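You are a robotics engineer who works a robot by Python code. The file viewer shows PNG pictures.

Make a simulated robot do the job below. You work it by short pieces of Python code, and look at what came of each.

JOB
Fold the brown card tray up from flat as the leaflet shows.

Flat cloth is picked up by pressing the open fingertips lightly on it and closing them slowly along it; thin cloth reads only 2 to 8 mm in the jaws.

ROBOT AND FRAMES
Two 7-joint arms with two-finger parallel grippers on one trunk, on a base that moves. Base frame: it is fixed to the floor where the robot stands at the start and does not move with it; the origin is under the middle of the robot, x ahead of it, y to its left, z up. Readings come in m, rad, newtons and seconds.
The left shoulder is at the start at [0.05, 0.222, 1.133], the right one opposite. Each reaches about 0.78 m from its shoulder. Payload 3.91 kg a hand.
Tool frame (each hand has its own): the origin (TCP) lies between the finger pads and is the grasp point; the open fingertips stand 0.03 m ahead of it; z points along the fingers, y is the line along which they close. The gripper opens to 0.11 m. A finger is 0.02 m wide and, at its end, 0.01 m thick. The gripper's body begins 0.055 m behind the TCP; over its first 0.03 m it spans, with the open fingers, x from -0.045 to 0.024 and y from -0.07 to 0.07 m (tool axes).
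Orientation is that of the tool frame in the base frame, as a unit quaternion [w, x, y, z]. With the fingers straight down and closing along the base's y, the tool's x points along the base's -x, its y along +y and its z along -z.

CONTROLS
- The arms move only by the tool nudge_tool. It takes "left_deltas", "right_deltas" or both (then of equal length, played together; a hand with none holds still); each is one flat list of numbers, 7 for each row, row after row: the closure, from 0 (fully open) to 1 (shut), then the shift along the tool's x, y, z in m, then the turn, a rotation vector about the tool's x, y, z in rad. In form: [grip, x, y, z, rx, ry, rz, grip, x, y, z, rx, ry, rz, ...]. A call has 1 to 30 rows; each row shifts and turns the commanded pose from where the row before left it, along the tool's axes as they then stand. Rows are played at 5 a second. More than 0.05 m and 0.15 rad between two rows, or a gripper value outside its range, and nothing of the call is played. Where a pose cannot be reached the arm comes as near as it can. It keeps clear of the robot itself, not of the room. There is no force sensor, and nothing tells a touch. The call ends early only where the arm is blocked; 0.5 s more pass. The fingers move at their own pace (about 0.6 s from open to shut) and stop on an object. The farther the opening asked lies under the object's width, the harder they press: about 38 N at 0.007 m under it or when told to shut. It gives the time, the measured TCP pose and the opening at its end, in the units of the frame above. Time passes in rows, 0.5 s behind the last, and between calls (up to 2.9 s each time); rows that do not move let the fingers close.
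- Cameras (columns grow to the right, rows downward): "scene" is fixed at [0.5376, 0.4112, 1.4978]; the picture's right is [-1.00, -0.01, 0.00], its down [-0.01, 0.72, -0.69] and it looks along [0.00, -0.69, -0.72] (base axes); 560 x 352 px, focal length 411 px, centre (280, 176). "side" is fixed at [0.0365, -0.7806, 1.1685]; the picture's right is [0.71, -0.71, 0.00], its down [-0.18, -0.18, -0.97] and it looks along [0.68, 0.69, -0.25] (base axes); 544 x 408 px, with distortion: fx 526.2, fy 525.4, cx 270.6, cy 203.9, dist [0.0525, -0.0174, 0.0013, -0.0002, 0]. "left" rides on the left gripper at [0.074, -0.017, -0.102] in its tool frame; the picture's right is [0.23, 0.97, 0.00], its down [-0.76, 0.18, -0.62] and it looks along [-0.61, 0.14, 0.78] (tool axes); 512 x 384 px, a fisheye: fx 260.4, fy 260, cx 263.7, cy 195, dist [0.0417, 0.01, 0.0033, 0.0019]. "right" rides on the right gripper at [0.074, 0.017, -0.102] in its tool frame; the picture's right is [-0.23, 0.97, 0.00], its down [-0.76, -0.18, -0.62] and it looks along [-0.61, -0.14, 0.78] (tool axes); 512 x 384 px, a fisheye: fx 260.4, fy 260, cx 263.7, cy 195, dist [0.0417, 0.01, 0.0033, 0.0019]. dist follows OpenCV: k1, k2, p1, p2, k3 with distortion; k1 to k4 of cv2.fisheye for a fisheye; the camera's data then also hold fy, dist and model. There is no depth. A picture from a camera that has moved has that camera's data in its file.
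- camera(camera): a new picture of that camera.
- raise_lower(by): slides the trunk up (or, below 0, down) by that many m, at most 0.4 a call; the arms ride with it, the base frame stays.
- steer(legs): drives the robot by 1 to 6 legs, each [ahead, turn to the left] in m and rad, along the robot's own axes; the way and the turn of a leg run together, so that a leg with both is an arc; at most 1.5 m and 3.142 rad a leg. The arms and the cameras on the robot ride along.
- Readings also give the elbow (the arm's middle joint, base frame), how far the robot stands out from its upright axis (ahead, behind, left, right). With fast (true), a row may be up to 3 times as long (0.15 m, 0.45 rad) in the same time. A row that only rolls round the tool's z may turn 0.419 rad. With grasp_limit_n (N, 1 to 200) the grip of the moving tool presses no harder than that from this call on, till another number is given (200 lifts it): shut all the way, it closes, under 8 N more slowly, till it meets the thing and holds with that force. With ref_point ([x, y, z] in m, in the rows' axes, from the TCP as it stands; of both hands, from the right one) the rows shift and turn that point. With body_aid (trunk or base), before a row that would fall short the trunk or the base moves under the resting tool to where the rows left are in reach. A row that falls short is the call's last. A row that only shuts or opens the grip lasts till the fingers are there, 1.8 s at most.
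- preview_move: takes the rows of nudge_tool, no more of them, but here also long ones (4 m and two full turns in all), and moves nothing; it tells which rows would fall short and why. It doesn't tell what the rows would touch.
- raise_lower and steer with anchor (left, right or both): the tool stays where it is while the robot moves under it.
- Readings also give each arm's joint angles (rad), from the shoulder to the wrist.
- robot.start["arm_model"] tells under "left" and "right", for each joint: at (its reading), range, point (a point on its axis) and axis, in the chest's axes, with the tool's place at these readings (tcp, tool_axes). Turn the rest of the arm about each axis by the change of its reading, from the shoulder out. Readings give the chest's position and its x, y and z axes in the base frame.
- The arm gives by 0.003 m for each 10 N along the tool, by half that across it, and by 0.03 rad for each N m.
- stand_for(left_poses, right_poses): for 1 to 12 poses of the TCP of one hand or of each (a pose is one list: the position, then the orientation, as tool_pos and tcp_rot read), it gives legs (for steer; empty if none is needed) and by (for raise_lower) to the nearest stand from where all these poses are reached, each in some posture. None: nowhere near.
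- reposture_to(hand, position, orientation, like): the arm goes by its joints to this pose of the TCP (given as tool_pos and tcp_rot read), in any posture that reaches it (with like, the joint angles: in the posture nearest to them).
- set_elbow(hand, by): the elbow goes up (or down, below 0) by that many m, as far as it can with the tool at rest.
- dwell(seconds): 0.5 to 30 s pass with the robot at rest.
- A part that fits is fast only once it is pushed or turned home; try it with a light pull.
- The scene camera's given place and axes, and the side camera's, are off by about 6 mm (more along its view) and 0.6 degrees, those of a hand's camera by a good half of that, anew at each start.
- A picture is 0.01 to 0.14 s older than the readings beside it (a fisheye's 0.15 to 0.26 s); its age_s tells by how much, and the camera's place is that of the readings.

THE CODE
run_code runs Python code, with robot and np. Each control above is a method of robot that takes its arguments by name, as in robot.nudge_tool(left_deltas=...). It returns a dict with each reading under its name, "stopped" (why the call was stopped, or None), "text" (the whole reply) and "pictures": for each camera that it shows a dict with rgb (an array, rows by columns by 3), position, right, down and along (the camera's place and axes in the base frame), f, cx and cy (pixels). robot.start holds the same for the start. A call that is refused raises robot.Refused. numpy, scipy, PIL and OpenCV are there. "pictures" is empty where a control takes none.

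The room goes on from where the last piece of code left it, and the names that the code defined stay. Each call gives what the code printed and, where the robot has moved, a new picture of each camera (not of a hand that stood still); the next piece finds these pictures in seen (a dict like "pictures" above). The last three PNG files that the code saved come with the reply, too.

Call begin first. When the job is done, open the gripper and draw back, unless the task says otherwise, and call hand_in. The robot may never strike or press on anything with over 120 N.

Request:
begin()

```text
The code runs in /workdir/runs/start0.
t: 0.0
left_tool_pos: [0.4548, 0.0952, 1.139]
left_tcp_rot: [0.0, 0.001, 1.0, 0.0]
left_gripper_width: 0.11
left_joint angles: [1.991, 0.428, -1.529, 1.433, -1.211, 1.831, -2.08]
left_elbow: [0.3057, 0.3265, 1.2465]
right_tool_pos: [0.386, -0.3089, 1.047]
right_tcp_rot: [0.0, 0.0, 1.0, 0.001]
right_gripper_width: 0.1104
right_joint angles: [-0.408, 2.25, 0.433, 1.946, -1.009, 1.3, -2.559]
right_elbow: [0.1426, -0.4489, 1.3058]
trunk travel left (down, up): [-0.375, 0.107]
robot x, y, heading: [0.0007, -0.0015, 0.0]
stands out: [0.502, 0.293, 0.39, 0.523]
chest position: [-0.0001, -0.0001, 1.1325]
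chest axes: [[1.0, 0.0, 0.0], [0.0, 1.0, 0.0], [0.0, 0.0, 1.0]]
at 0 s; pictures: scene, right, left, side
```

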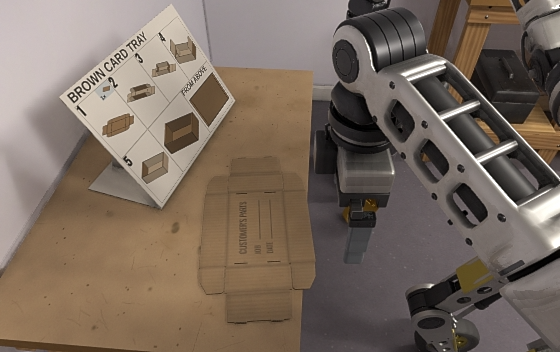

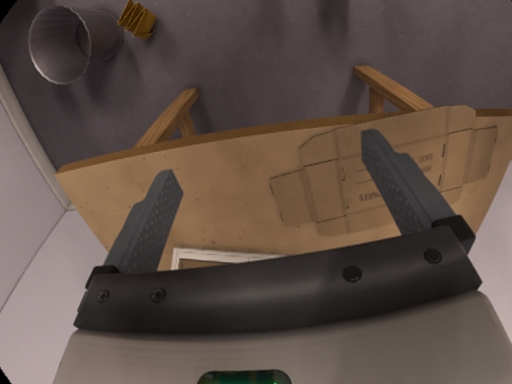

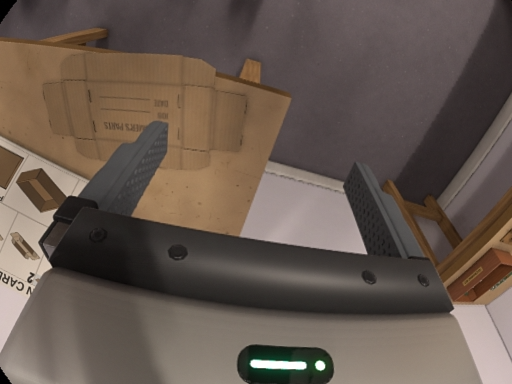

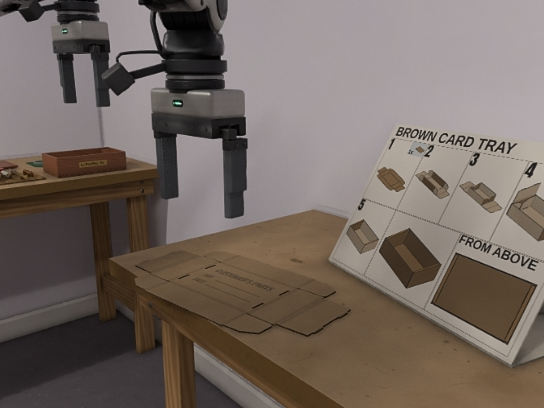

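```python
from PIL import Image
import cv2
print(robot.start.keys())
P=robot.start['pictures']
for k,v in P.items(): print(k,{a:b for a,b in v.items() if a!='rgb'})
def crop(im,box,s,name):
    Image.fromarray(im).crop(box).resize((int((box[2]-box[0])*s),int((box[3]-box[1])*s)),Image.LANCZOS).save(name)
crop(P['scene']['rgb'],(50,0,250,220),5,'a.png')
crop(P['side']['rgb'],(320,110,544,380),4,'b.png')
crop(P['scene']['rgb'],(180,140,340,340),5,'c.png')
print(robot.start['arm_model'])
```

```text
dict_keys(['stopped', 'text', 't', 'left_tool_pos', 'left_tcp_rot', 'left_gripper_width', 'left_joint angles', 'left_elbow', 'right_tool_pos', 'right_tcp_rot', 'right_gripper_width', 'right_joint angles', 'right_elbow', 'trunk travel left (down, up)', 'robot x, y, heading', 'stands out', 'chest position', 'chest axes', 'pictures', 'arm_model'])
scene {'position': array([0.5376, 0.4112, 1.4978]), 'right': array([-1.   , -0.007,  0.   ]), 'down': array([-0.005 ,  0.7214, -0.6925]), 'along': array([ 0.0048, -0.6924, -0.7215]), 'f': 411.2, 'cx': 280.0, 'cy': 176.0, 'age_s': 0.048}
right {'position': array([ 0.3124, -0.2911,  1.1478]), 'right': array([ 0.2269,  0.9739, -0.0012]), 'down': array([ 0.7627, -0.177 ,  0.622 ]), 'along': array([ 0.6056, -0.142 , -0.783 ]), 'f': 260.4, 'cx': 263.7, 'cy': 195.0, 'fy': 260.0, 'dist': array([0.0417, 0.01  , 0.0033, 0.0019]), 'model': 'fisheye', 'age_s': 0.181}
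left {'position': array([0.3822, 0.0777, 1.2411]), 'right': array([-0.2284,  0.9736,  0.001 ]), 'down': array([0.7612, 0.1779, 0.6236]), 'along': array([ 0.607 ,  0.1431, -0.7817]), 'f': 260.4, 'cx': 263.7, 'cy': 195.0, 'fy': 260.0, 'dist': array([0.0417, 0.01  , 0.0033, 0.0019]), 'model': 'fisheye', 'age_s': 0.213}
side {'position': array([ 0.0365, -0.7806,  1.1685]), 'right': array([ 0.7088, -0.7055,  0.    ]), 'down': array([-0.1772, -0.178 , -0.968 ]), 'along': array([ 0.6828,  0.686 , -0.2511]), 'f': 526.2, 'cx': 270.6, 'cy': 203.9, 'fy': 525.4, 'dist': array([ 0.0525, -0.0174,  0.0013, -0.0002,  0.    ]), 'model': 'radial', 'age_s': 0.048}
{'left': {'at': [1.99212, 0.42743, -1.52856, 1.43222, -1.21143, 1.83085, -2.08043], 'range': [[-1.15192, 2.96706], [-0.40143, 2.56563], [-2.56563, 2.56563], [0.03491, 2.51327], [-2.86234, 2.86234], [-2.00713, 2.00713], [-3.00197, 3.00197]], 'point': [[0.05, 0.1578, 0.0], [0.05, 0.2222, 0.0], [0.1241, 0.2592, 0.0332], [0.3044, 0.3274, 0.1149], [0.3633, 0.2604, 0.1454], [0.4557, 0.0952, 0.1958], [0.4557, 0.0952, 0.1408]], 'axis': [[0.0, -1.0, 0.0], [-0.409, 0.0, 0.9126], [-0.8305, -0.4145, -0.3722], [0.4246, -0.0385, -0.9046], [-0.4718, 0.8433, -0.2573], [0.8727, 0.4882, 0.0], [-0.0001, 0.0001, 1.0]], 'slides': [False, False, False, False, False, False, False], 'tcp': [0.4557, 0.0952, 0.0058], 'tool_axes': [[-1.0, -0.0004, -0.0001], [-0.0004, 1.0, -0.0001], [0.0001, -0.0001, -1.0]]}, 'right': {'at': [-0.40806, 2.24955, 0.43302, 1.94622, -1.0081, 1.29975, -2.55865], 'range': [[-1.15192, 2.96706], [-0.40143, 2.56563], [-2.56563, 2.56563], [0.03491, 2.51327], [-2.86234, 2.86234], [-2.00713, 2.00713], [-3.00197, 3.00197]], 'point': [[0.05, -0.1578, 0.0], [0.05, -0.2222, 0.0], [0.0722, -0.2917, 0.0514], [0.1434, -0.4486, 0.1703], [0.2292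, -0.4123, 0.1559], [0.3867, -0.3084, 0.1035], [0.3868, -0.3084, 0.0485]], 'axis': [[0.0, -1.0, 0.0], [-0.9179, 0.0, 0.3969], [0.2492, -0.7784, 0.5762], [-0.1047, 0.5699, 0.815], [0.8043, 0.5305, -0.2676], [-0.5506, 0.8348, 0.0002], [0.0, 0.0002, -1.0]], 'slides': [False, False, False, False, False, False, False], 'tcp': [0.3868, -0.3083, -0.0865], 'tool_axes': [[-1.0, -0.0002, 0.0], [-0.0002, 1.0, 0.0002], [0.0, 0.0002, -1.0]]}}
at 0 s; pictures: a.png, b.png, c.png
```

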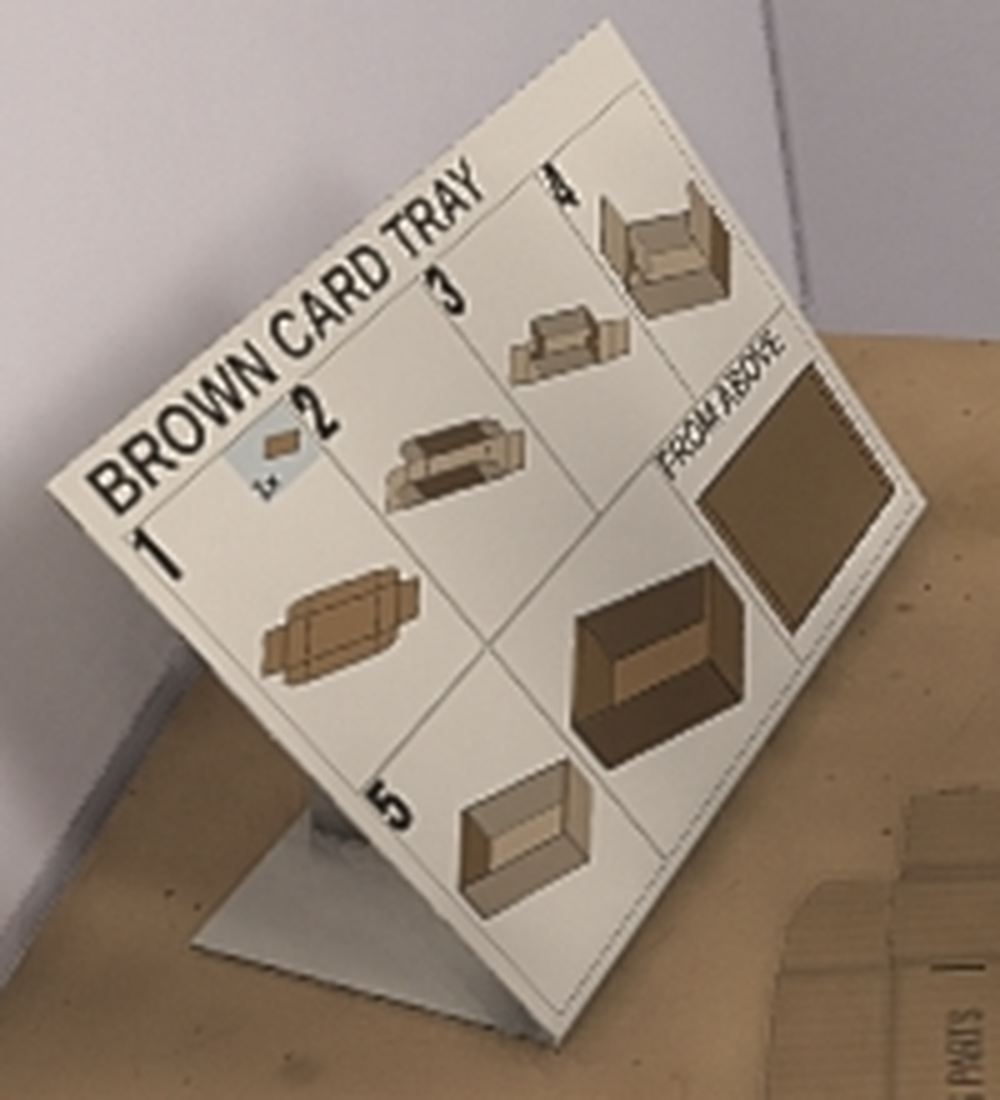

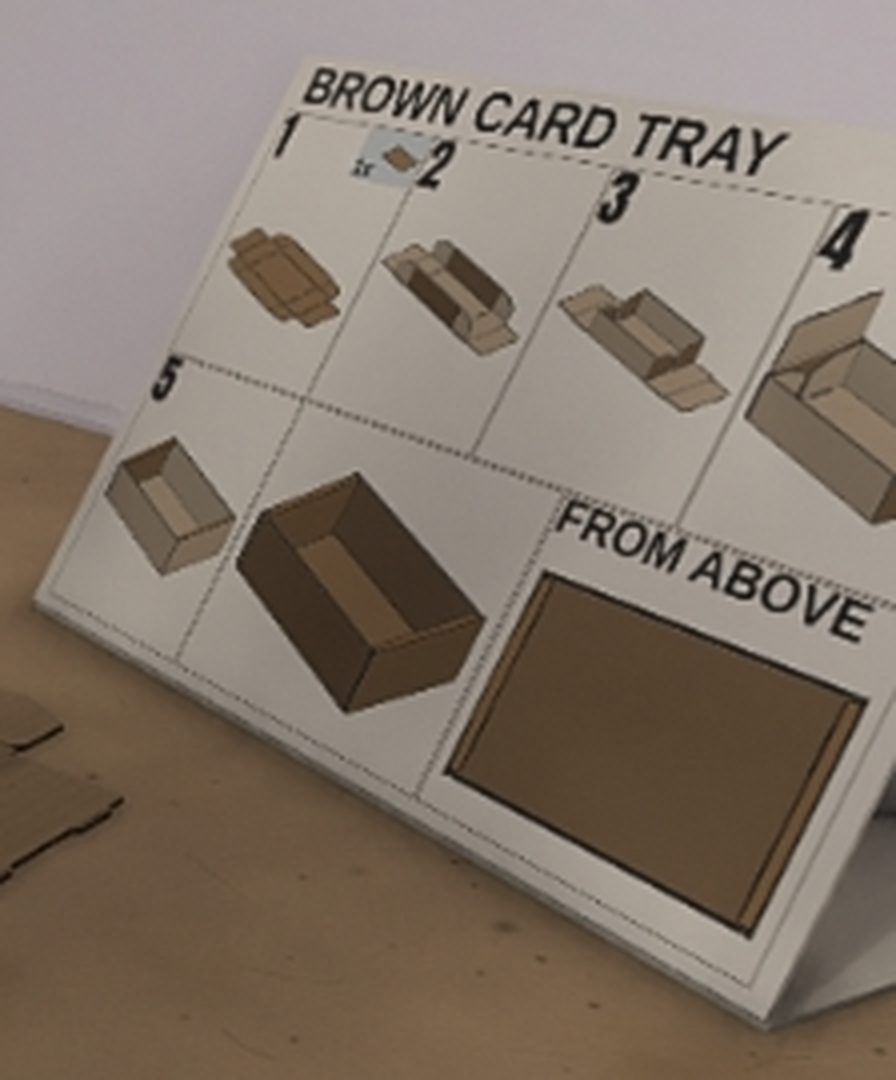

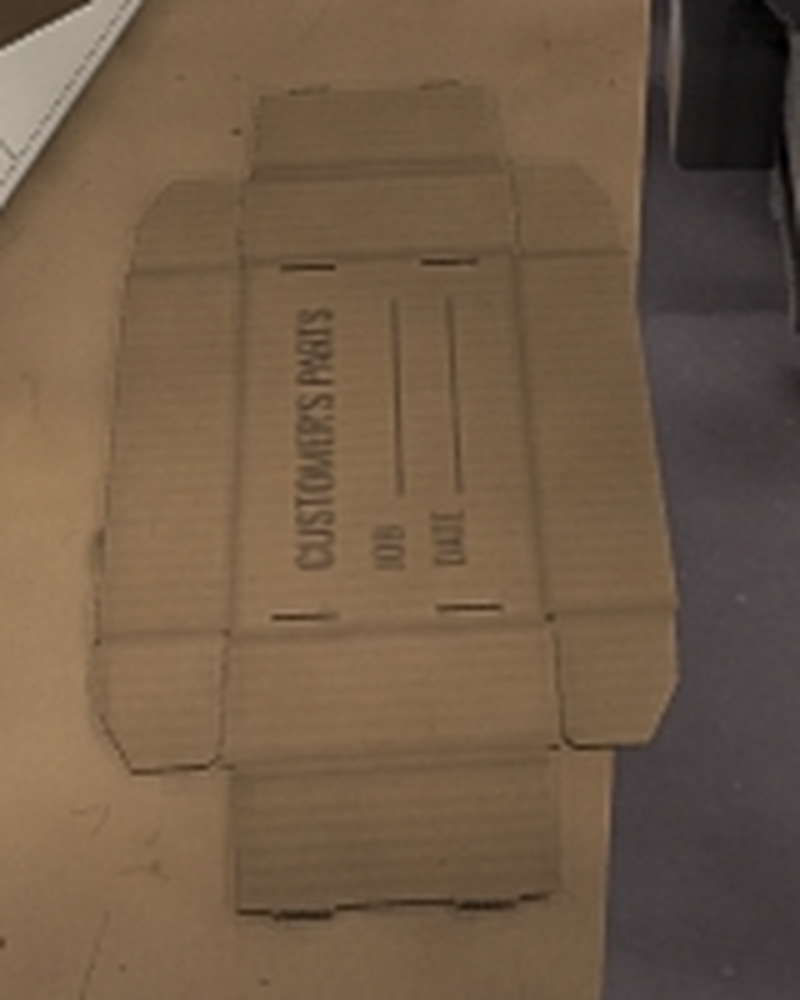

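```python
from scipy.spatial.transform import Rotation as Rot
from scipy.optimize import least_squares
np.set_printoptions(precision=4,suppress=True,linewidth=150)
def q2R(q): return Rot.from_quat([q[1],q[2],q[3],q[0]]).as_matrix()
def R2q(R):
    q=Rot.from_matrix(R).as_quat(); return [q[3],q[0],q[1],q[2]]
def camR(c):
    M=np.array([c['right'],c['down'],c['along']]); U,S,V=np.linalg.svd(M); return U@V
def proj(c,X):
    X=np.atleast_2d(np.array(X,float)); Pc=(X-np.array(c['position']))@camR(c).T
    fx=c['f'];fy=c.get('fy',fx); m=c.get('model')
    if m=='fisheye':
        r=np.hypot(Pc[:,0],Pc[:,1])+1e-12; th=np.arctan2(r,Pc[:,2]); k=c['dist']
        td=th*(1+k[0]*th**2+k[1]*th**4+k[2]*th**6+k[3]*th**8)
        x=td*Pc[:,0]/r;y=td*Pc[:,1]/r
    else:
        x=Pc[:,0]/Pc[:,2];y=Pc[:,1]/Pc[:,2]
        if m=='radial':
            k1,k2,p1,p2,k3=c['dist'];r2=x*x+y*y;s=1+k1*r2+k2*r2**2+k3*r2**3
            x,y=x*s+2*p1*x*y+p2*(r2+2*x*x),y*s+p1*(r2+2*y*y)+2*p2*x*y
    return np.stack([fx*x+c['cx'],fy*y+c['cy']],1)
def ray(c,uv):
    fx=c['f'];fy=c.get('fy',fx); m=c.get('model')
    x=(uv[0]-c['cx'])/fx;y=(uv[1]-c['cy'])/fy
    if m=='fisheye':
        td=np.hypot(x,y)+1e-12;th=td;k=c['dist']
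        for i in range(20): th=td/(1+k[0]*th**2+k[1]*th**4+k[2]*th**6+k[3]*th**8)
        d=np.array([np.sin(th)*x/td,np.sin(th)*y/td,np.cos(th)])
    else:
        if m=='radial':
            k1,k2,p1,p2,k3=c['dist'];x0,y0=x,y
            for i in range(20):
                r2=x*x+y*y;s=1+k1*r2+k2*r2**2+k3*r2**3
                x,y=(x0-2*p1*x*y-p2*(r2+2*x*x))/s,(y0-p1*(r2+2*y*y)-2*p2*x*y)/s
        d=np.array([x,y,1.]);d/=np.linalg.norm(d)
    return camR(c).T@d
def onz(c,uv,z):
    d=ray(c,uv);p=np.array(c['position']);return p+d*(z-p[2])/d[2]
def tri(obs):
    A=np.zeros((3,3));b=np.zeros(3)
    for c,uv in obs:
        d=ray(c,uv);M=np.eye(3)-np.outer(d,d);A+=M;b+=M@np.array(c['position'])
    X=np.linalg.solve(A,b)
    return X,[np.round(proj(c,X)[0]-uv,1) for c,uv in obs]
crop(P['side']['rgb'],(100,230,380,350),5,'a.png')
crop(P['left']['rgb'],(20,30,300,190),5,'b.png')
crop(P['right']['rgb'],(250,90,512,250),5,'c.png')
print(tri([(P['scene'],(180+238/5,140+912/5)),(P['left'],(241,149))]))
print(tri([(P['scene'],(180+262/5,140+97/5)),(P['side'],(350,311))]))
print(tri([(P['scene'],(312,70)),(P['right'],(57,173))]))
```

```text
(array([0.6337, 0.0906, 0.7836]), [array([0.1, 0.1]), array([-0.1,  0.1])])
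(array([ 0.6631, -0.3251,  0.7929]), [array([-1., -1.]), array([-1.7,  1.3])])
(array([ 0.4434, -0.7532,  0.7808]), [array([-0.2, -0.6]), array([ 0.5, -0.8])])
at 0 s; pictures: a.png, b.png, c.png
```

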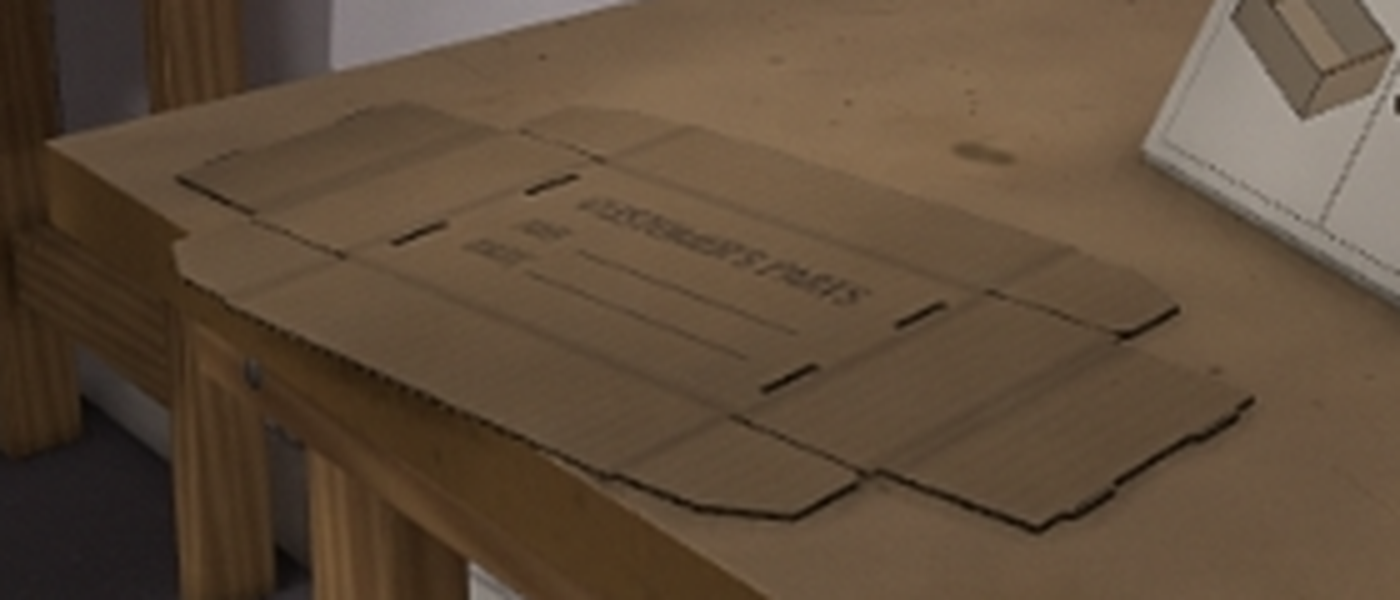

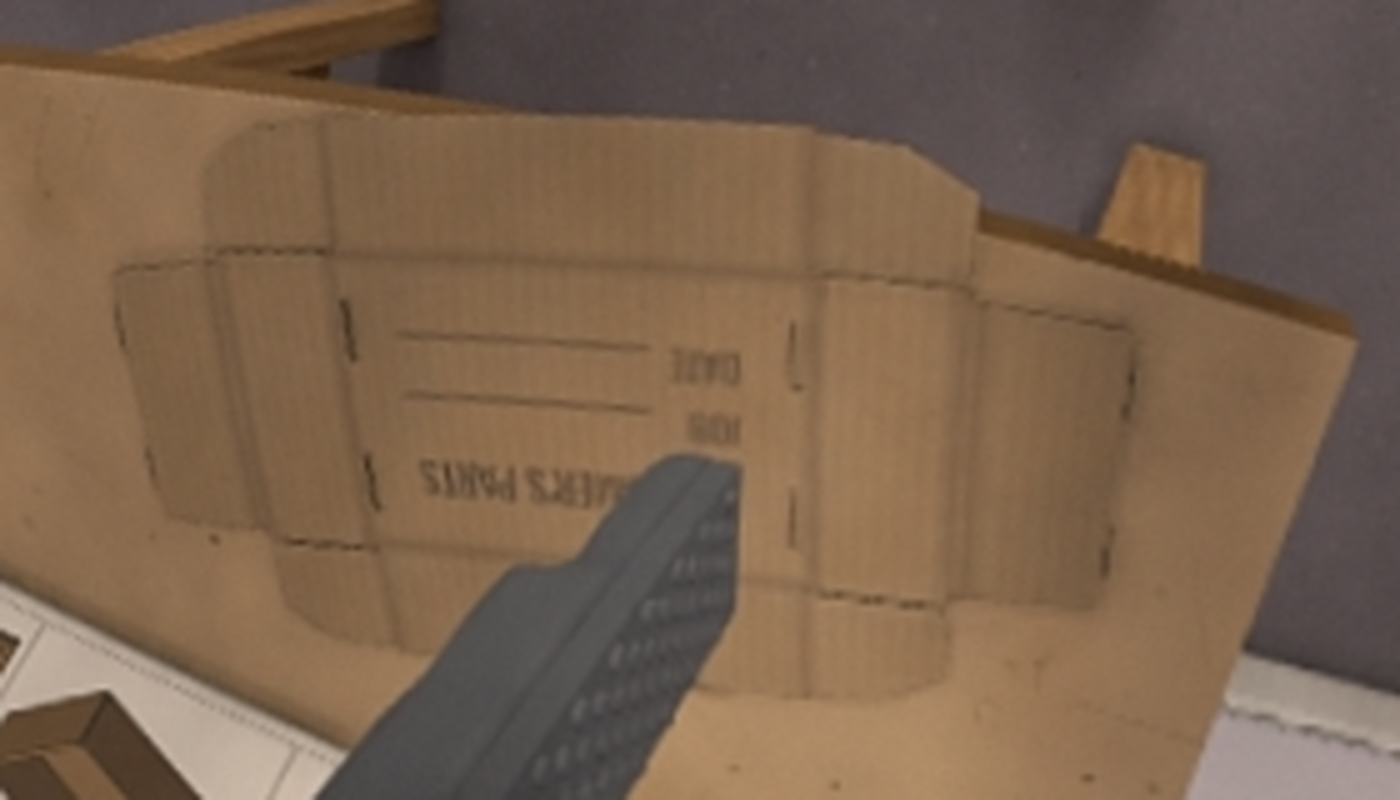

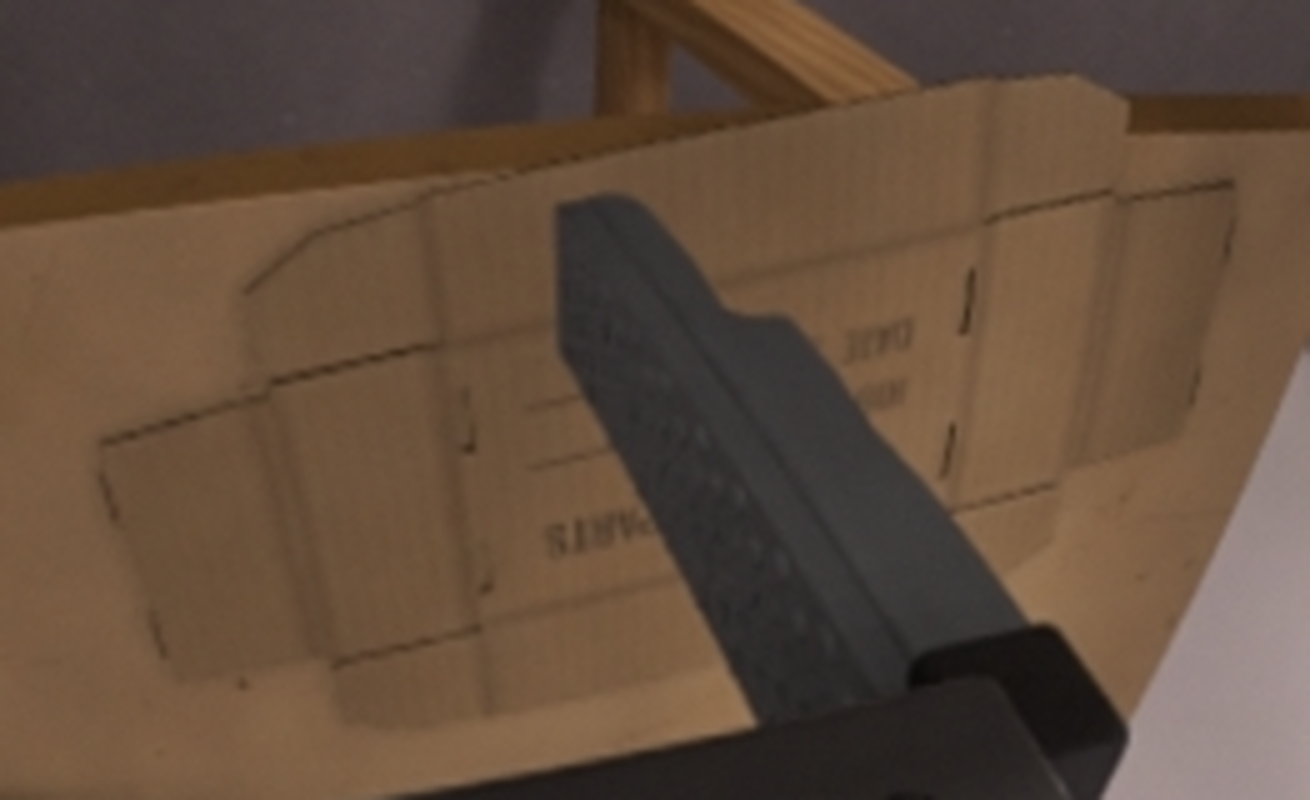

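```python
print(tri([(P['scene'],(59.5,97)),(P['side'],(395,124))]))
print(tri([(P['scene'],(162,208)),(P['side'],(329,261))]))
print(tri([(P['scene'],(235.5,101)),(P['side'],(512,366))]))
print(onz(P['scene'],(88,189),0.782))
sc=lambda x,y:(180+x/5-0.4,140+y/5-0.4)
for n,uv in dict(bFR=(243,264),bNR=(516,252),bFL=(230,632),bNL=(550,618),wFR=(130,272),wNR=(628,250),wFL=(98,640),wNL=(675,606),eFL=(238,912),eNL=(558,897),eFR=(262,97),eNR=(493,84)).items():
    print(n,onz(P['scene'],sc(*uv),0.783))
for uv in [(312,70),(310,170),(300,350),(0,335),(0,280),(85,120)]: print(uv,onz(P['scene'],uv,0.781))
print(onz(P['left'],(291,97),0.781))
```

```text
(array([ 0.9459, -0.2117,  1.0578]), [array([-0.8, -1.4]), array([-0.8,  1.2])])
(array([ 0.8051, -0.1671,  0.7958]), [array([-1.3, -1.4]), array([-1.7,  1.3])])
(array([ 0.6755, -0.5667,  0.7962]), [array([-1. , -1.5]), array([-3.1,  2.8])])
[ 0.9917 -0.2305  0.782 ]
bFR [ 0.6622 -0.2213  0.783 ]
bNR [ 0.5355 -0.2296  0.783 ]
bFL [ 0.649  -0.0257  0.783 ]
bNL [ 0.5215 -0.033   0.783 ]
wFR [ 0.714 -0.216  0.783]
wNR [ 0.4832 -0.2312  0.783 ]
wFL [ 0.701  -0.0217  0.783 ]
wNL [ 0.4711 -0.0389  0.783 ]
eFL [0.6347 0.0895 0.783 ]
eNL [0.5197 0.0831 0.783 ]
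eFR [ 0.6632 -0.3331  0.783 ]
eNR [ 0.5474 -0.3434  0.783 ]
(312, 70) [ 0.4429 -0.7492  0.781 ]
(310, 170) [ 0.469  -0.2977  0.781 ]
(300, 350) [0.5051 0.1374 0.781 ]
(0, 335) [1.0331 0.115  0.781 ]
(0, 280) [1.0848 0.0073 0.781 ]
(85, 120) [ 1.0859 -0.4887  0.781 ]
[0.5083 0.1582 0.781 ]
at 0 s; pictures: none, as the robot has not moved
```

```python
S={'last':robot.start}
cmd={h:[np.array(robot.start[h+'_tool_pos']),q2R(robot.start[h+'_tcp_rot']),0.0] for h in('left','right')}
def Rx(a): return Rot.from_euler('x',a,degrees=True).as_matrix()
def Ry(a): return Rot.from_euler('y',a,degrees=True).as_matrix()
def Rz(a): return Rot.from_euler('z',a,degrees=True).as_matrix()
R0=np.diag([-1.,1,-1])
def meas(h,r=None):
    r=r or S['last']; return np.array(r[h+'_tool_pos']),q2R(r[h+'_tcp_rot'])
def interp(p0,Ra,p1,Rb,step=0.03,astep=0.12,n=None):
    rv=Rot.from_matrix(Ra.T@Rb).as_rotvec()
    if n is None: n=int(max(1,np.ceil(np.linalg.norm(p1-p0)/step),np.ceil(np.linalg.norm(rv)/astep)))
    return [(p0+(p1-p0)*(i+1)/n,Ra@Rot.from_rotvec(rv*(i+1)/n).as_matrix()) for i in range(n)]
def torows(p,R,poses):
    out=[]
    for (p1,R1,g) in poses:
        out+=[float(g)]+list(map(float,R.T@(p1-p)))+list(map(float,Rot.from_matrix(R.T@R1).as_rotvec()));p,R=p1,R1
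    return out
def rep(r,hs=('left','right')):
    for h in hs:
        p,R=meas(h,r);e=p-cmd[h][0];ea=Rot.from_matrix(R@cmd[h][1].T).as_rotvec()
        print(h,'p',p,'err mm',np.round(e*1000,1),'deg',np.round(np.degrees(ea),1),'w',r[h+'_gripper_width'])
    if r['stopped']: print('STOPPED',r['stopped'])
def play(paths,quiet=False,**kw):
    n=max(len(v) for v in paths.values())
    paths={h:list(v)+[v[-1]]*(n-len(v)) for h,v in paths.items()}
    for i in range(0,n,30):
        a={h+'_deltas':torows(cmd[h][0],cmd[h][1],v[i:i+30]) for h,v in paths.items()}
        r=robot.nudge_tool(**a,**kw);S['last']=r
        for h,v in paths.items(): cmd[h]=list(v[i:i+30][-1])
        if r['stopped']:
            print(r['text']);break
    if not quiet or r['stopped']: rep(r,paths.keys())
    return r
def mk(h,wps,step=0.03,astep=0.12):
    p,R,g=cmd[h];out=[]
    for w in wps:
        p1=p if w[0] is None else np.array(w[0],float);R1=R if len(w)<2 or w[1] is None else w[1];g=g if len(w)<3 or w[2] is None else w[2]
        out+=[(a,b,g) for a,b in interp(p,R,p1,R1,step,astep)];p,R=p1,R1
    return out
def go(h,p=None,R=None,g=None,step=0.03,astep=0.12,**kw): return play({h:mk(h,[(p,R,g)],step,astep)},**kw)
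def prev(h,wps):
    p,R,g=cmd[h];poses=[(np.array(w[0],float),w[1],g) for w in wps]
    r=robot.preview_move(**{h+'_deltas':torows(p,R,poses)});return r['text']
Rl=Rz(-18)@Ry(-38)@R0
pl=np.array([0.58,-0.31,1.06])-Rl@np.array([0.074,0.017,-0.102])
print(pl,Rl[:,2]);print(prev('right',[(pl+[-0.05,0,0.05],Rl),(pl,Rl)]))
```

```text
[ 0.6899 -0.3636  1.0252] [ 0.5855 -0.1902 -0.788 ]
right hand would fall short: row 2 (row 2: joint 1, 2 at its end (1 is at the shoulder); short by 0.009 m and 0.0 rad; another posture of the arm reaches the last pose; with body_aid the robot looks for a place from which the rows are in reach)
at 0 s; pictures: scene, side
```

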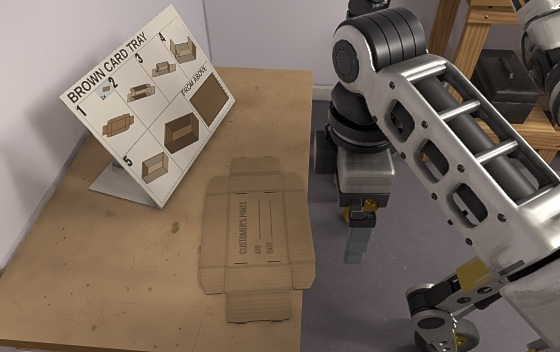

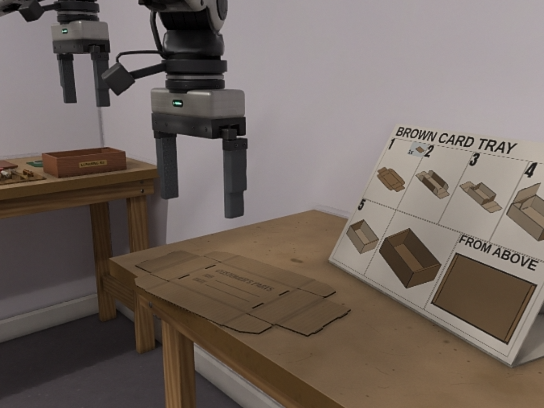

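```python
r=go('right',pl+[-0.04,0,0.0],Rl)
r=robot.camera(camera='right');c=r['pictures']['right']
crop(c['rgb'],(60,0,460,260),3.5,'a.png')
print(r['text'])
```

```text
right p [ 0.6502 -0.3623  1.0239] err mm [ 0.3  1.3 -1.3] deg [-0.2  0.3 -0.1] w 0.1104
taken
at 2 s; pictures: scene, right, side, a.png
```

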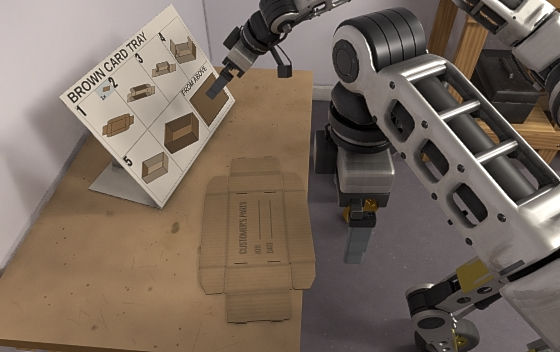

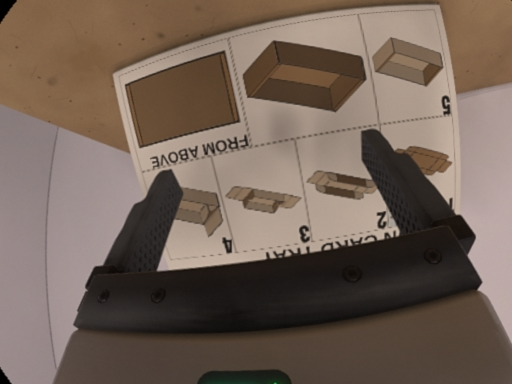

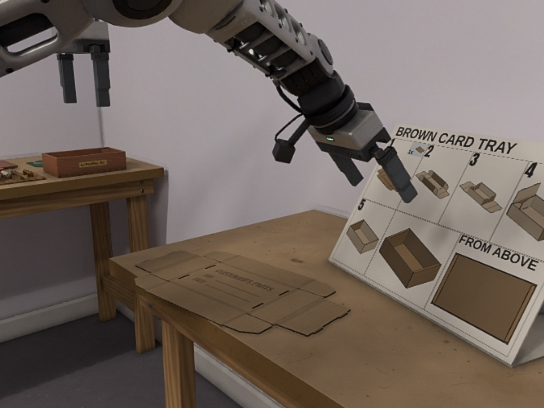

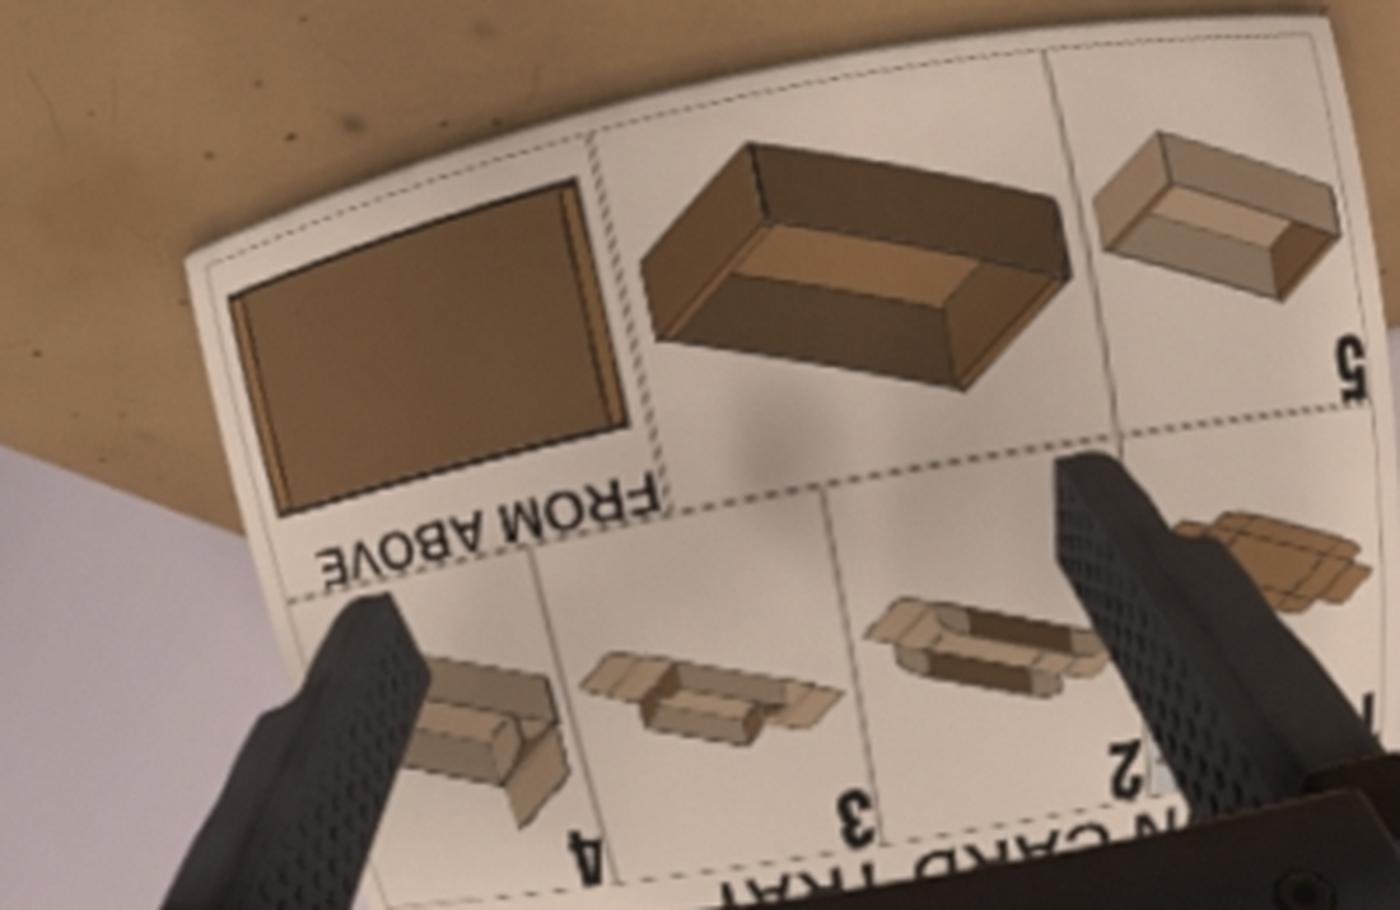

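```python
r=go('right',[0.40,-0.28,1.10],R0)
print('bin',onz(P['right'],(100,35),0.0),'yellow',onz(P['right'],(138,20),0.05))
print('legs',onz(P['right'],(192,92),0.0),onz(P['right'],(360,70),0.0),onz(P['left'],(252,62),0.0),onz(P['left'],(104,33),0.0))
print('wheel',onz(P['scene'],(440,330),0.08))
print(r['text'])
```

```text
right p [ 0.4003 -0.2797  1.0979] err mm [ 0.3  0.3 -2.1] deg [ 0.1  0.  -0.1] w 0.1104
bin [ 0.1471 -1.003   0.    ] yellow [ 0.1673 -0.7793  0.05  ]
legs [ 0.5474 -0.6797  0.    ] [0.6088 0.075  0.    ] [0.5982 0.0746 0.    ] [ 0.554  -0.6646  0.    ]
wheel [-0.0206 -0.2031  0.08  ]
t: 5.1
left_tool_pos: [0.4549, 0.0952, 1.139]
left_tcp_rot: [0.0, 0.001, 1.0, 0.0]
left_gripper_width: 0.11
left_joint angles: [1.993, 0.426, -1.527, 1.431, -1.211, 1.833, -2.08]
left_elbow: [0.3057, 0.3265, 1.2465]
right_tool_pos: [0.4003, -0.2797, 1.0979]
right_tcp_rot: [0.0, 0.001, 1.0, 0.001]
right_gripper_width: 0.1104
right_joint angles: [-0.485, 2.29, 0.674, 1.833, -0.953, 1.47, -2.501]
right_elbow: [0.1573, -0.4386, 1.3051]
right joints allow a turn about the tool's z of: [5.585, -0.524]
trunk travel left (down, up): [-0.375, 0.107]
robot x, y, heading: [0.0007, -0.0015, 0.0]
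stands out: [0.502, 0.293, 0.39, 0.513]
chest position: [-0.0001, 0.0002, 1.1321]
chest axes: [[1.0, 0.0, -0.0001], [0.0, 1.0, 0.0001], [0.0001, -0.0001, 1.0]]
at 5 s; pictures: scene, right, side
```

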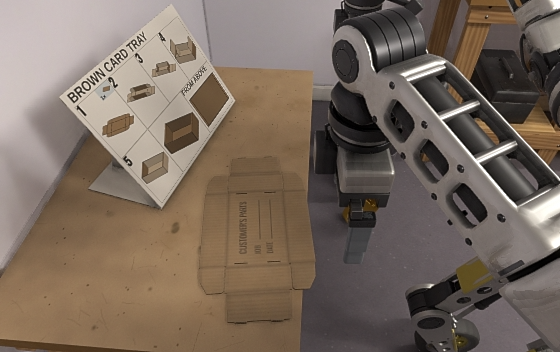

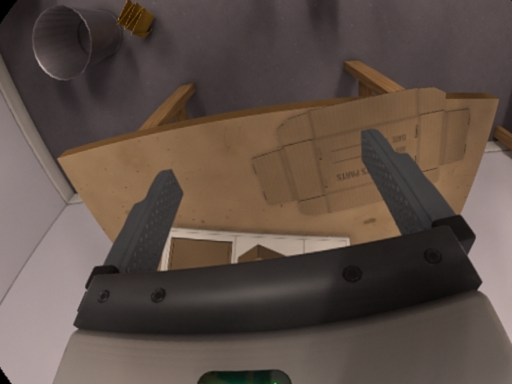

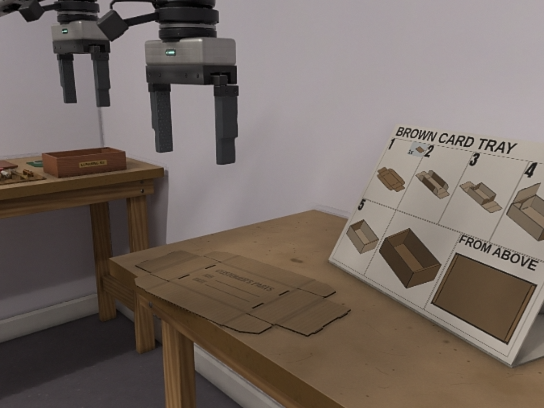

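```python
def sync(r,hs=('left','right')):
    S['last']=r
    for h in hs:
        p,R=meas(h,r);cmd[h]=[p,R,cmd[h][2]]
r=robot.steer(legs=[[0,-1.047],[0.14,0],[0,0.977]]);sync(r);print(r['text'])
```

```text
t: 11.6
left_tool_pos: [0.5311, -0.0581, 1.1387]
left_tcp_rot: [0.0, 0.035, 0.999, 0.0]
left_gripper_width: 0.11
left_joint angles: [1.991, 0.429, -1.527, 1.433, -1.211, 1.833, -2.08]
left_elbow: [0.3968, 0.1834, 1.2462]
right_tool_pos: [0.4493, -0.4299, 1.0986]
right_tcp_rot: [0.0, 0.033, 0.999, 0.0]
right_gripper_width: 0.1104
right_joint angles: [-0.485, 2.29, 0.674, 1.833, -0.953, 1.471, -2.51]
right_elbow: [0.1996, -0.5703, 1.3063]
trunk travel left (down, up): [-0.374, 0.108]
robot x, y, heading: [0.0713, -0.1237, -0.07]
stands out: [0.502, 0.293, 0.39, 0.513]
chest position: [0.07, -0.1208, 1.1321]
chest axes: [[0.9975, -0.0711, 0.0001], [0.0711, 0.9975, 0.0003], [-0.0001, -0.0002, 1.0]]
at 12 s; pictures: scene, right, left, side
```

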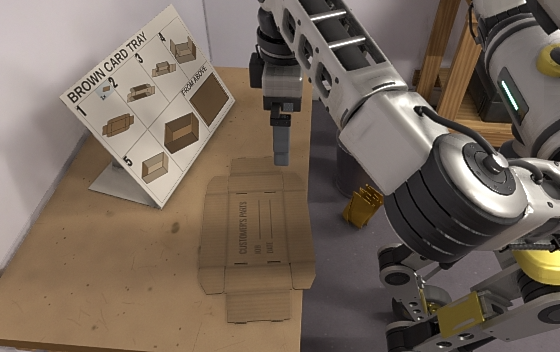

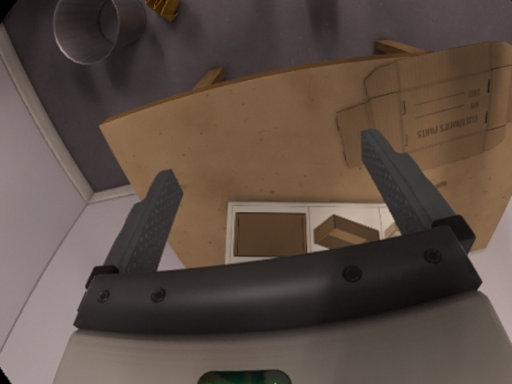

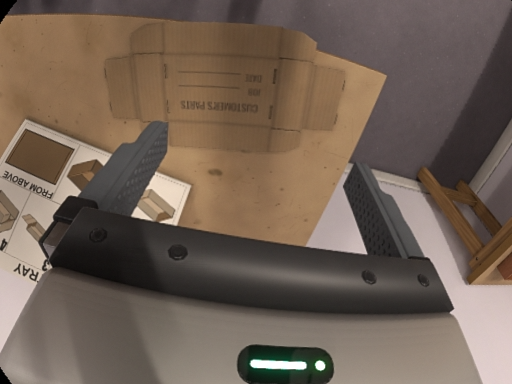

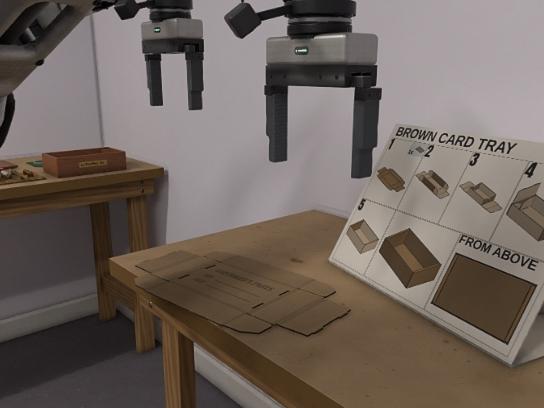

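```python
views=[]
def snap(name):
    r=robot.camera(camera=name);c=dict(r['pictures'][name]);c['name']=name
    if name in('left','right'): c['tp'],c['tR']=meas(name)
    return c
def ortho(c,z,x0,x1,y0,y1,res=0.0004):
    # picture: up=+x, left=+y
    xs=np.arange(x1,x0,-res);ys=np.arange(y1,y0,-res);X,Y=np.meshgrid(xs,ys,indexing='ij')
    uv=proj(c,np.stack([X.ravel(),Y.ravel(),np.full(X.size,z)],1)).astype(np.float32)
    return cv2.remap(c['rgb'],uv[:,0].reshape(X.shape),uv[:,1].reshape(X.shape),cv2.INTER_CUBIC)
for p,R in [([0.56,-0.12,0.98],Rz(-4)@R0),([0.56,-0.04,0.90],Rz(-4)@Ry(10)@R0),([0.55,-0.19,0.90],Rz(-25)@Ry(5)@R0),([0.54,-0.02,0.93],Rz(-40)@Ry(-5)@R0)]:
    go('left',p,R);robot.dwell(seconds=0.5);views.append(snap('left'))
go('left',[0.48,0.18,1.0],R0)
Image.fromarray(np.vstack([np.hstack([views[0]['rgb'],views[1]['rgb']]),np.hstack([views[2]['rgb'],views[3]['rgb']])])).save('a.png')
Image.fromarray(ortho(views[0],0.783,0.44,0.75,-0.38,0.14)).save('b.png')
```

```text
left p [ 0.5591 -0.1207  0.9786] err mm [-0.9 -0.7 -1.4] deg [ 0.1  0.1 -0. ] w 0.11
left p [ 0.5593 -0.0409  0.8988] err mm [-0.7 -0.9 -1.2] deg [-0.1  0.1 -0. ] w 0.11
left p [ 0.5504 -0.1896  0.8995] err mm [ 0.4  0.4 -0.5] deg [-0.1 -0.2 -0.3] w 0.11
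left p [ 0.539  -0.0193  0.93  ] err mm [-1.   0.7  0. ] deg [-0.1  0.1 -0.3] w 0.11
left p [0.4807 0.1796 1.    ] err mm [ 0.7 -0.4  0. ] deg [-0.1 -0.1  0.1] w 0.11
at 22 s; pictures: scene, left, side, a.png, b.png
```

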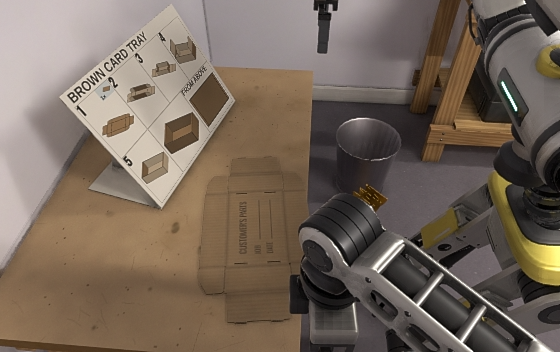

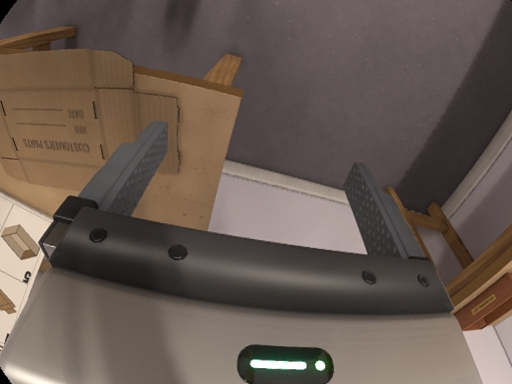

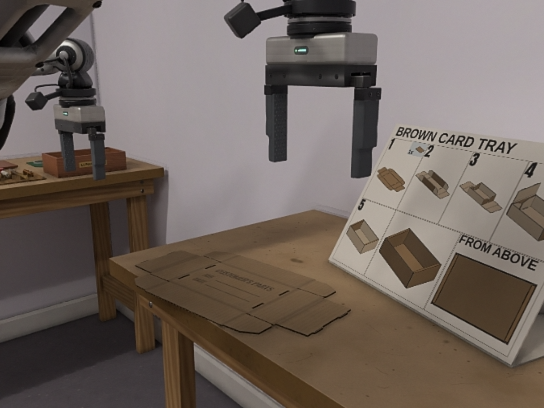

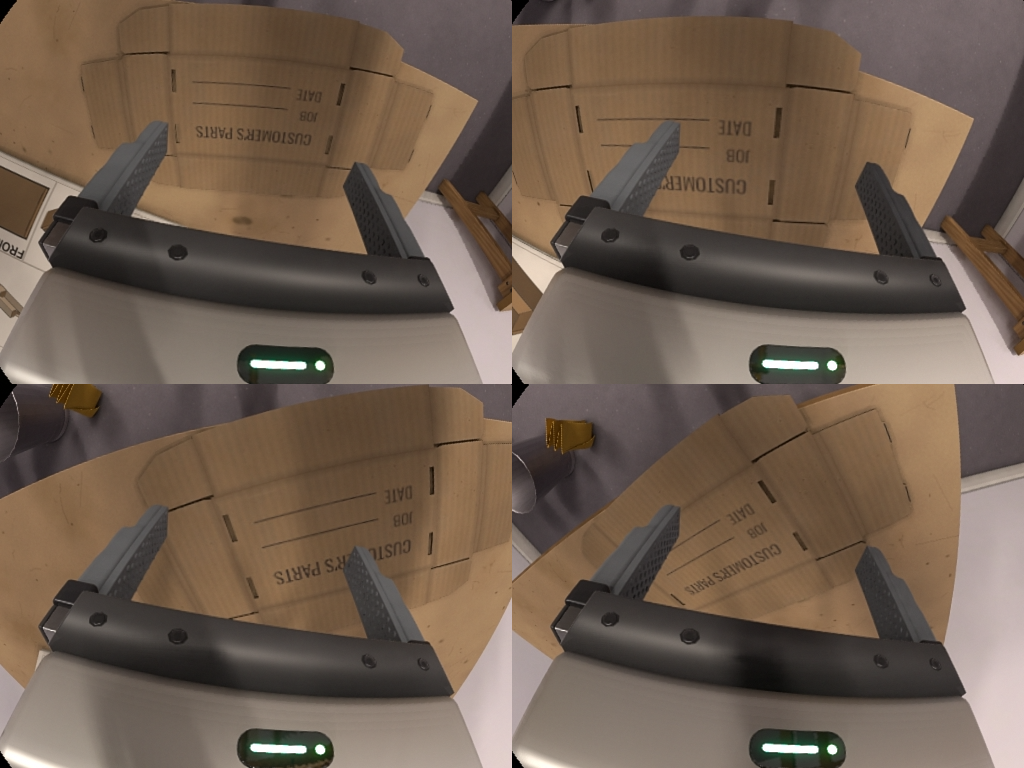

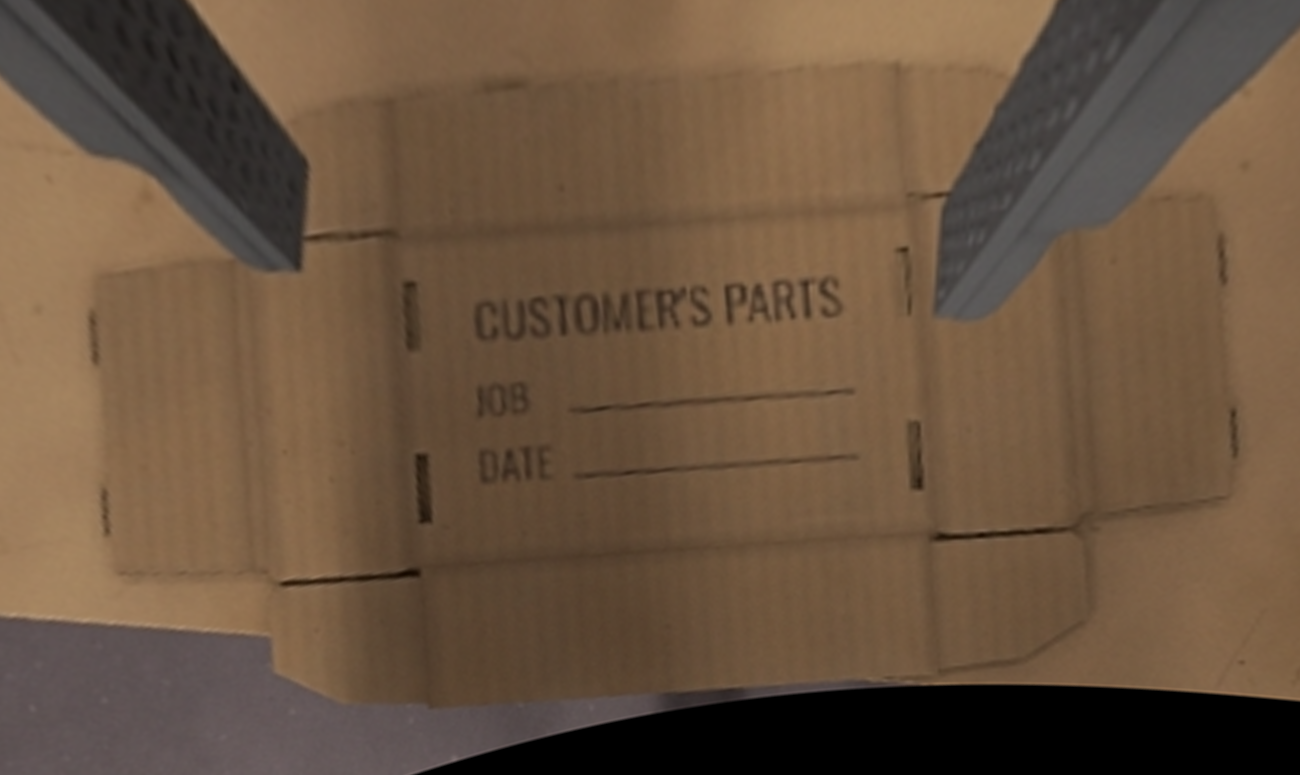

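```python
go('left',[0.42,0.22,1.0],R0,quiet=True)
for p,R in [([0.54,-0.14,0.98],Rz(-4)@R0),([0.55,-0.21,0.90],Rz(-4)@Ry(10)@R0),([0.55,-0.10,0.90],Rz(-25)@Ry(5)@R0),([0.54,-0.10,0.93],Rz(-60)@Ry(-5)@R0)]:
    go('right',p,R);robot.dwell(seconds=0.5);views.append(snap('right'))
go('right',[0.42,-0.40,1.0],Rz(-60)@R0)
views.append(snap('scene'));views.append(snap('side'))
Image.fromarray(np.vstack([np.hstack([views[4]['rgb'],views[5]['rgb']]),np.hstack([views[6]['rgb'],views[7]['rgb']])])).save('a.png')
Image.fromarray(ortho(views[4],0.783,0.44,0.75,-0.38,0.14)).save('b.png')
for v in views[:8]:
    print(v['name'],v['tR'].T@(v['position']-v['tp']),(camR(v)@v['tR']).ravel())
```

```text
right p [ 0.4978 -0.2725  1.0359] err mm [ -42.2 -132.5   55.9] deg [0.  0.  0.2] w 0.1104
right p [ 0.5077 -0.3415  0.9544] err mm [ -42.3 -131.5   54.4] deg [ 0.1 -0.1  0.2] w 0.1104
right p [ 0.5055 -0.3183  0.9569] err mm [ -44.5 -218.3   56.9] deg [ 1.2  3.2 15.9] w 0.1104
right p [ 0.4981 -0.32    0.9872] err mm [ -41.9 -220.    57.2] deg [ 1.1  3.2 15.9] w 0.1104
right p [ 0.4673 -0.642   1.053 ] err mm [  47.3 -242.    53. ] deg [ 1.5  3.3 15.8] w 0.1104
left [ 0.0735 -0.0168 -0.1036] [ 0.228   0.9737  0.0023 -0.7601  0.1795 -0.6245 -0.6085  0.1407  0.781 ]
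left [ 0.074  -0.0164 -0.1017] [ 0.2296  0.9733  0.0017 -0.7585  0.18   -0.6263 -0.6099  0.1425  0.7796]
left [ 0.0734 -0.0171 -0.1021] [ 0.2308  0.973  -0.0008 -0.7615  0.1801 -0.6226 -0.6057  0.1443  0.7825]
left [ 0.074  -0.0161 -0.1015] [ 0.229   0.9734 -0.0018 -0.7625  0.1782 -0.622  -0.6051  0.1438  0.7831]
right [ 0.0736  0.0176 -0.1006] [-0.2275  0.9738  0.0008 -0.7622 -0.1776 -0.6225 -0.606  -0.1423  0.7826]
right [ 0.0741  0.0174 -0.1032] [-0.2255  0.9742 -0.0001 -0.7603 -0.1761 -0.6252 -0.6091 -0.1409  0.7805]
right [ 0.0743  0.0188 -0.1006] [-0.2258  0.9742 -0.0018 -0.7618 -0.1777 -0.623  -0.6073 -0.1392  0.7822]
right [ 0.0732  0.0184 -0.1008] [-0.2278  0.9737  0.001  -0.7628 -0.1778 -0.6217 -0.6052 -0.1424  0.7832]
at 33 s; pictures: scene, right, left, side, a.png, b.png
```

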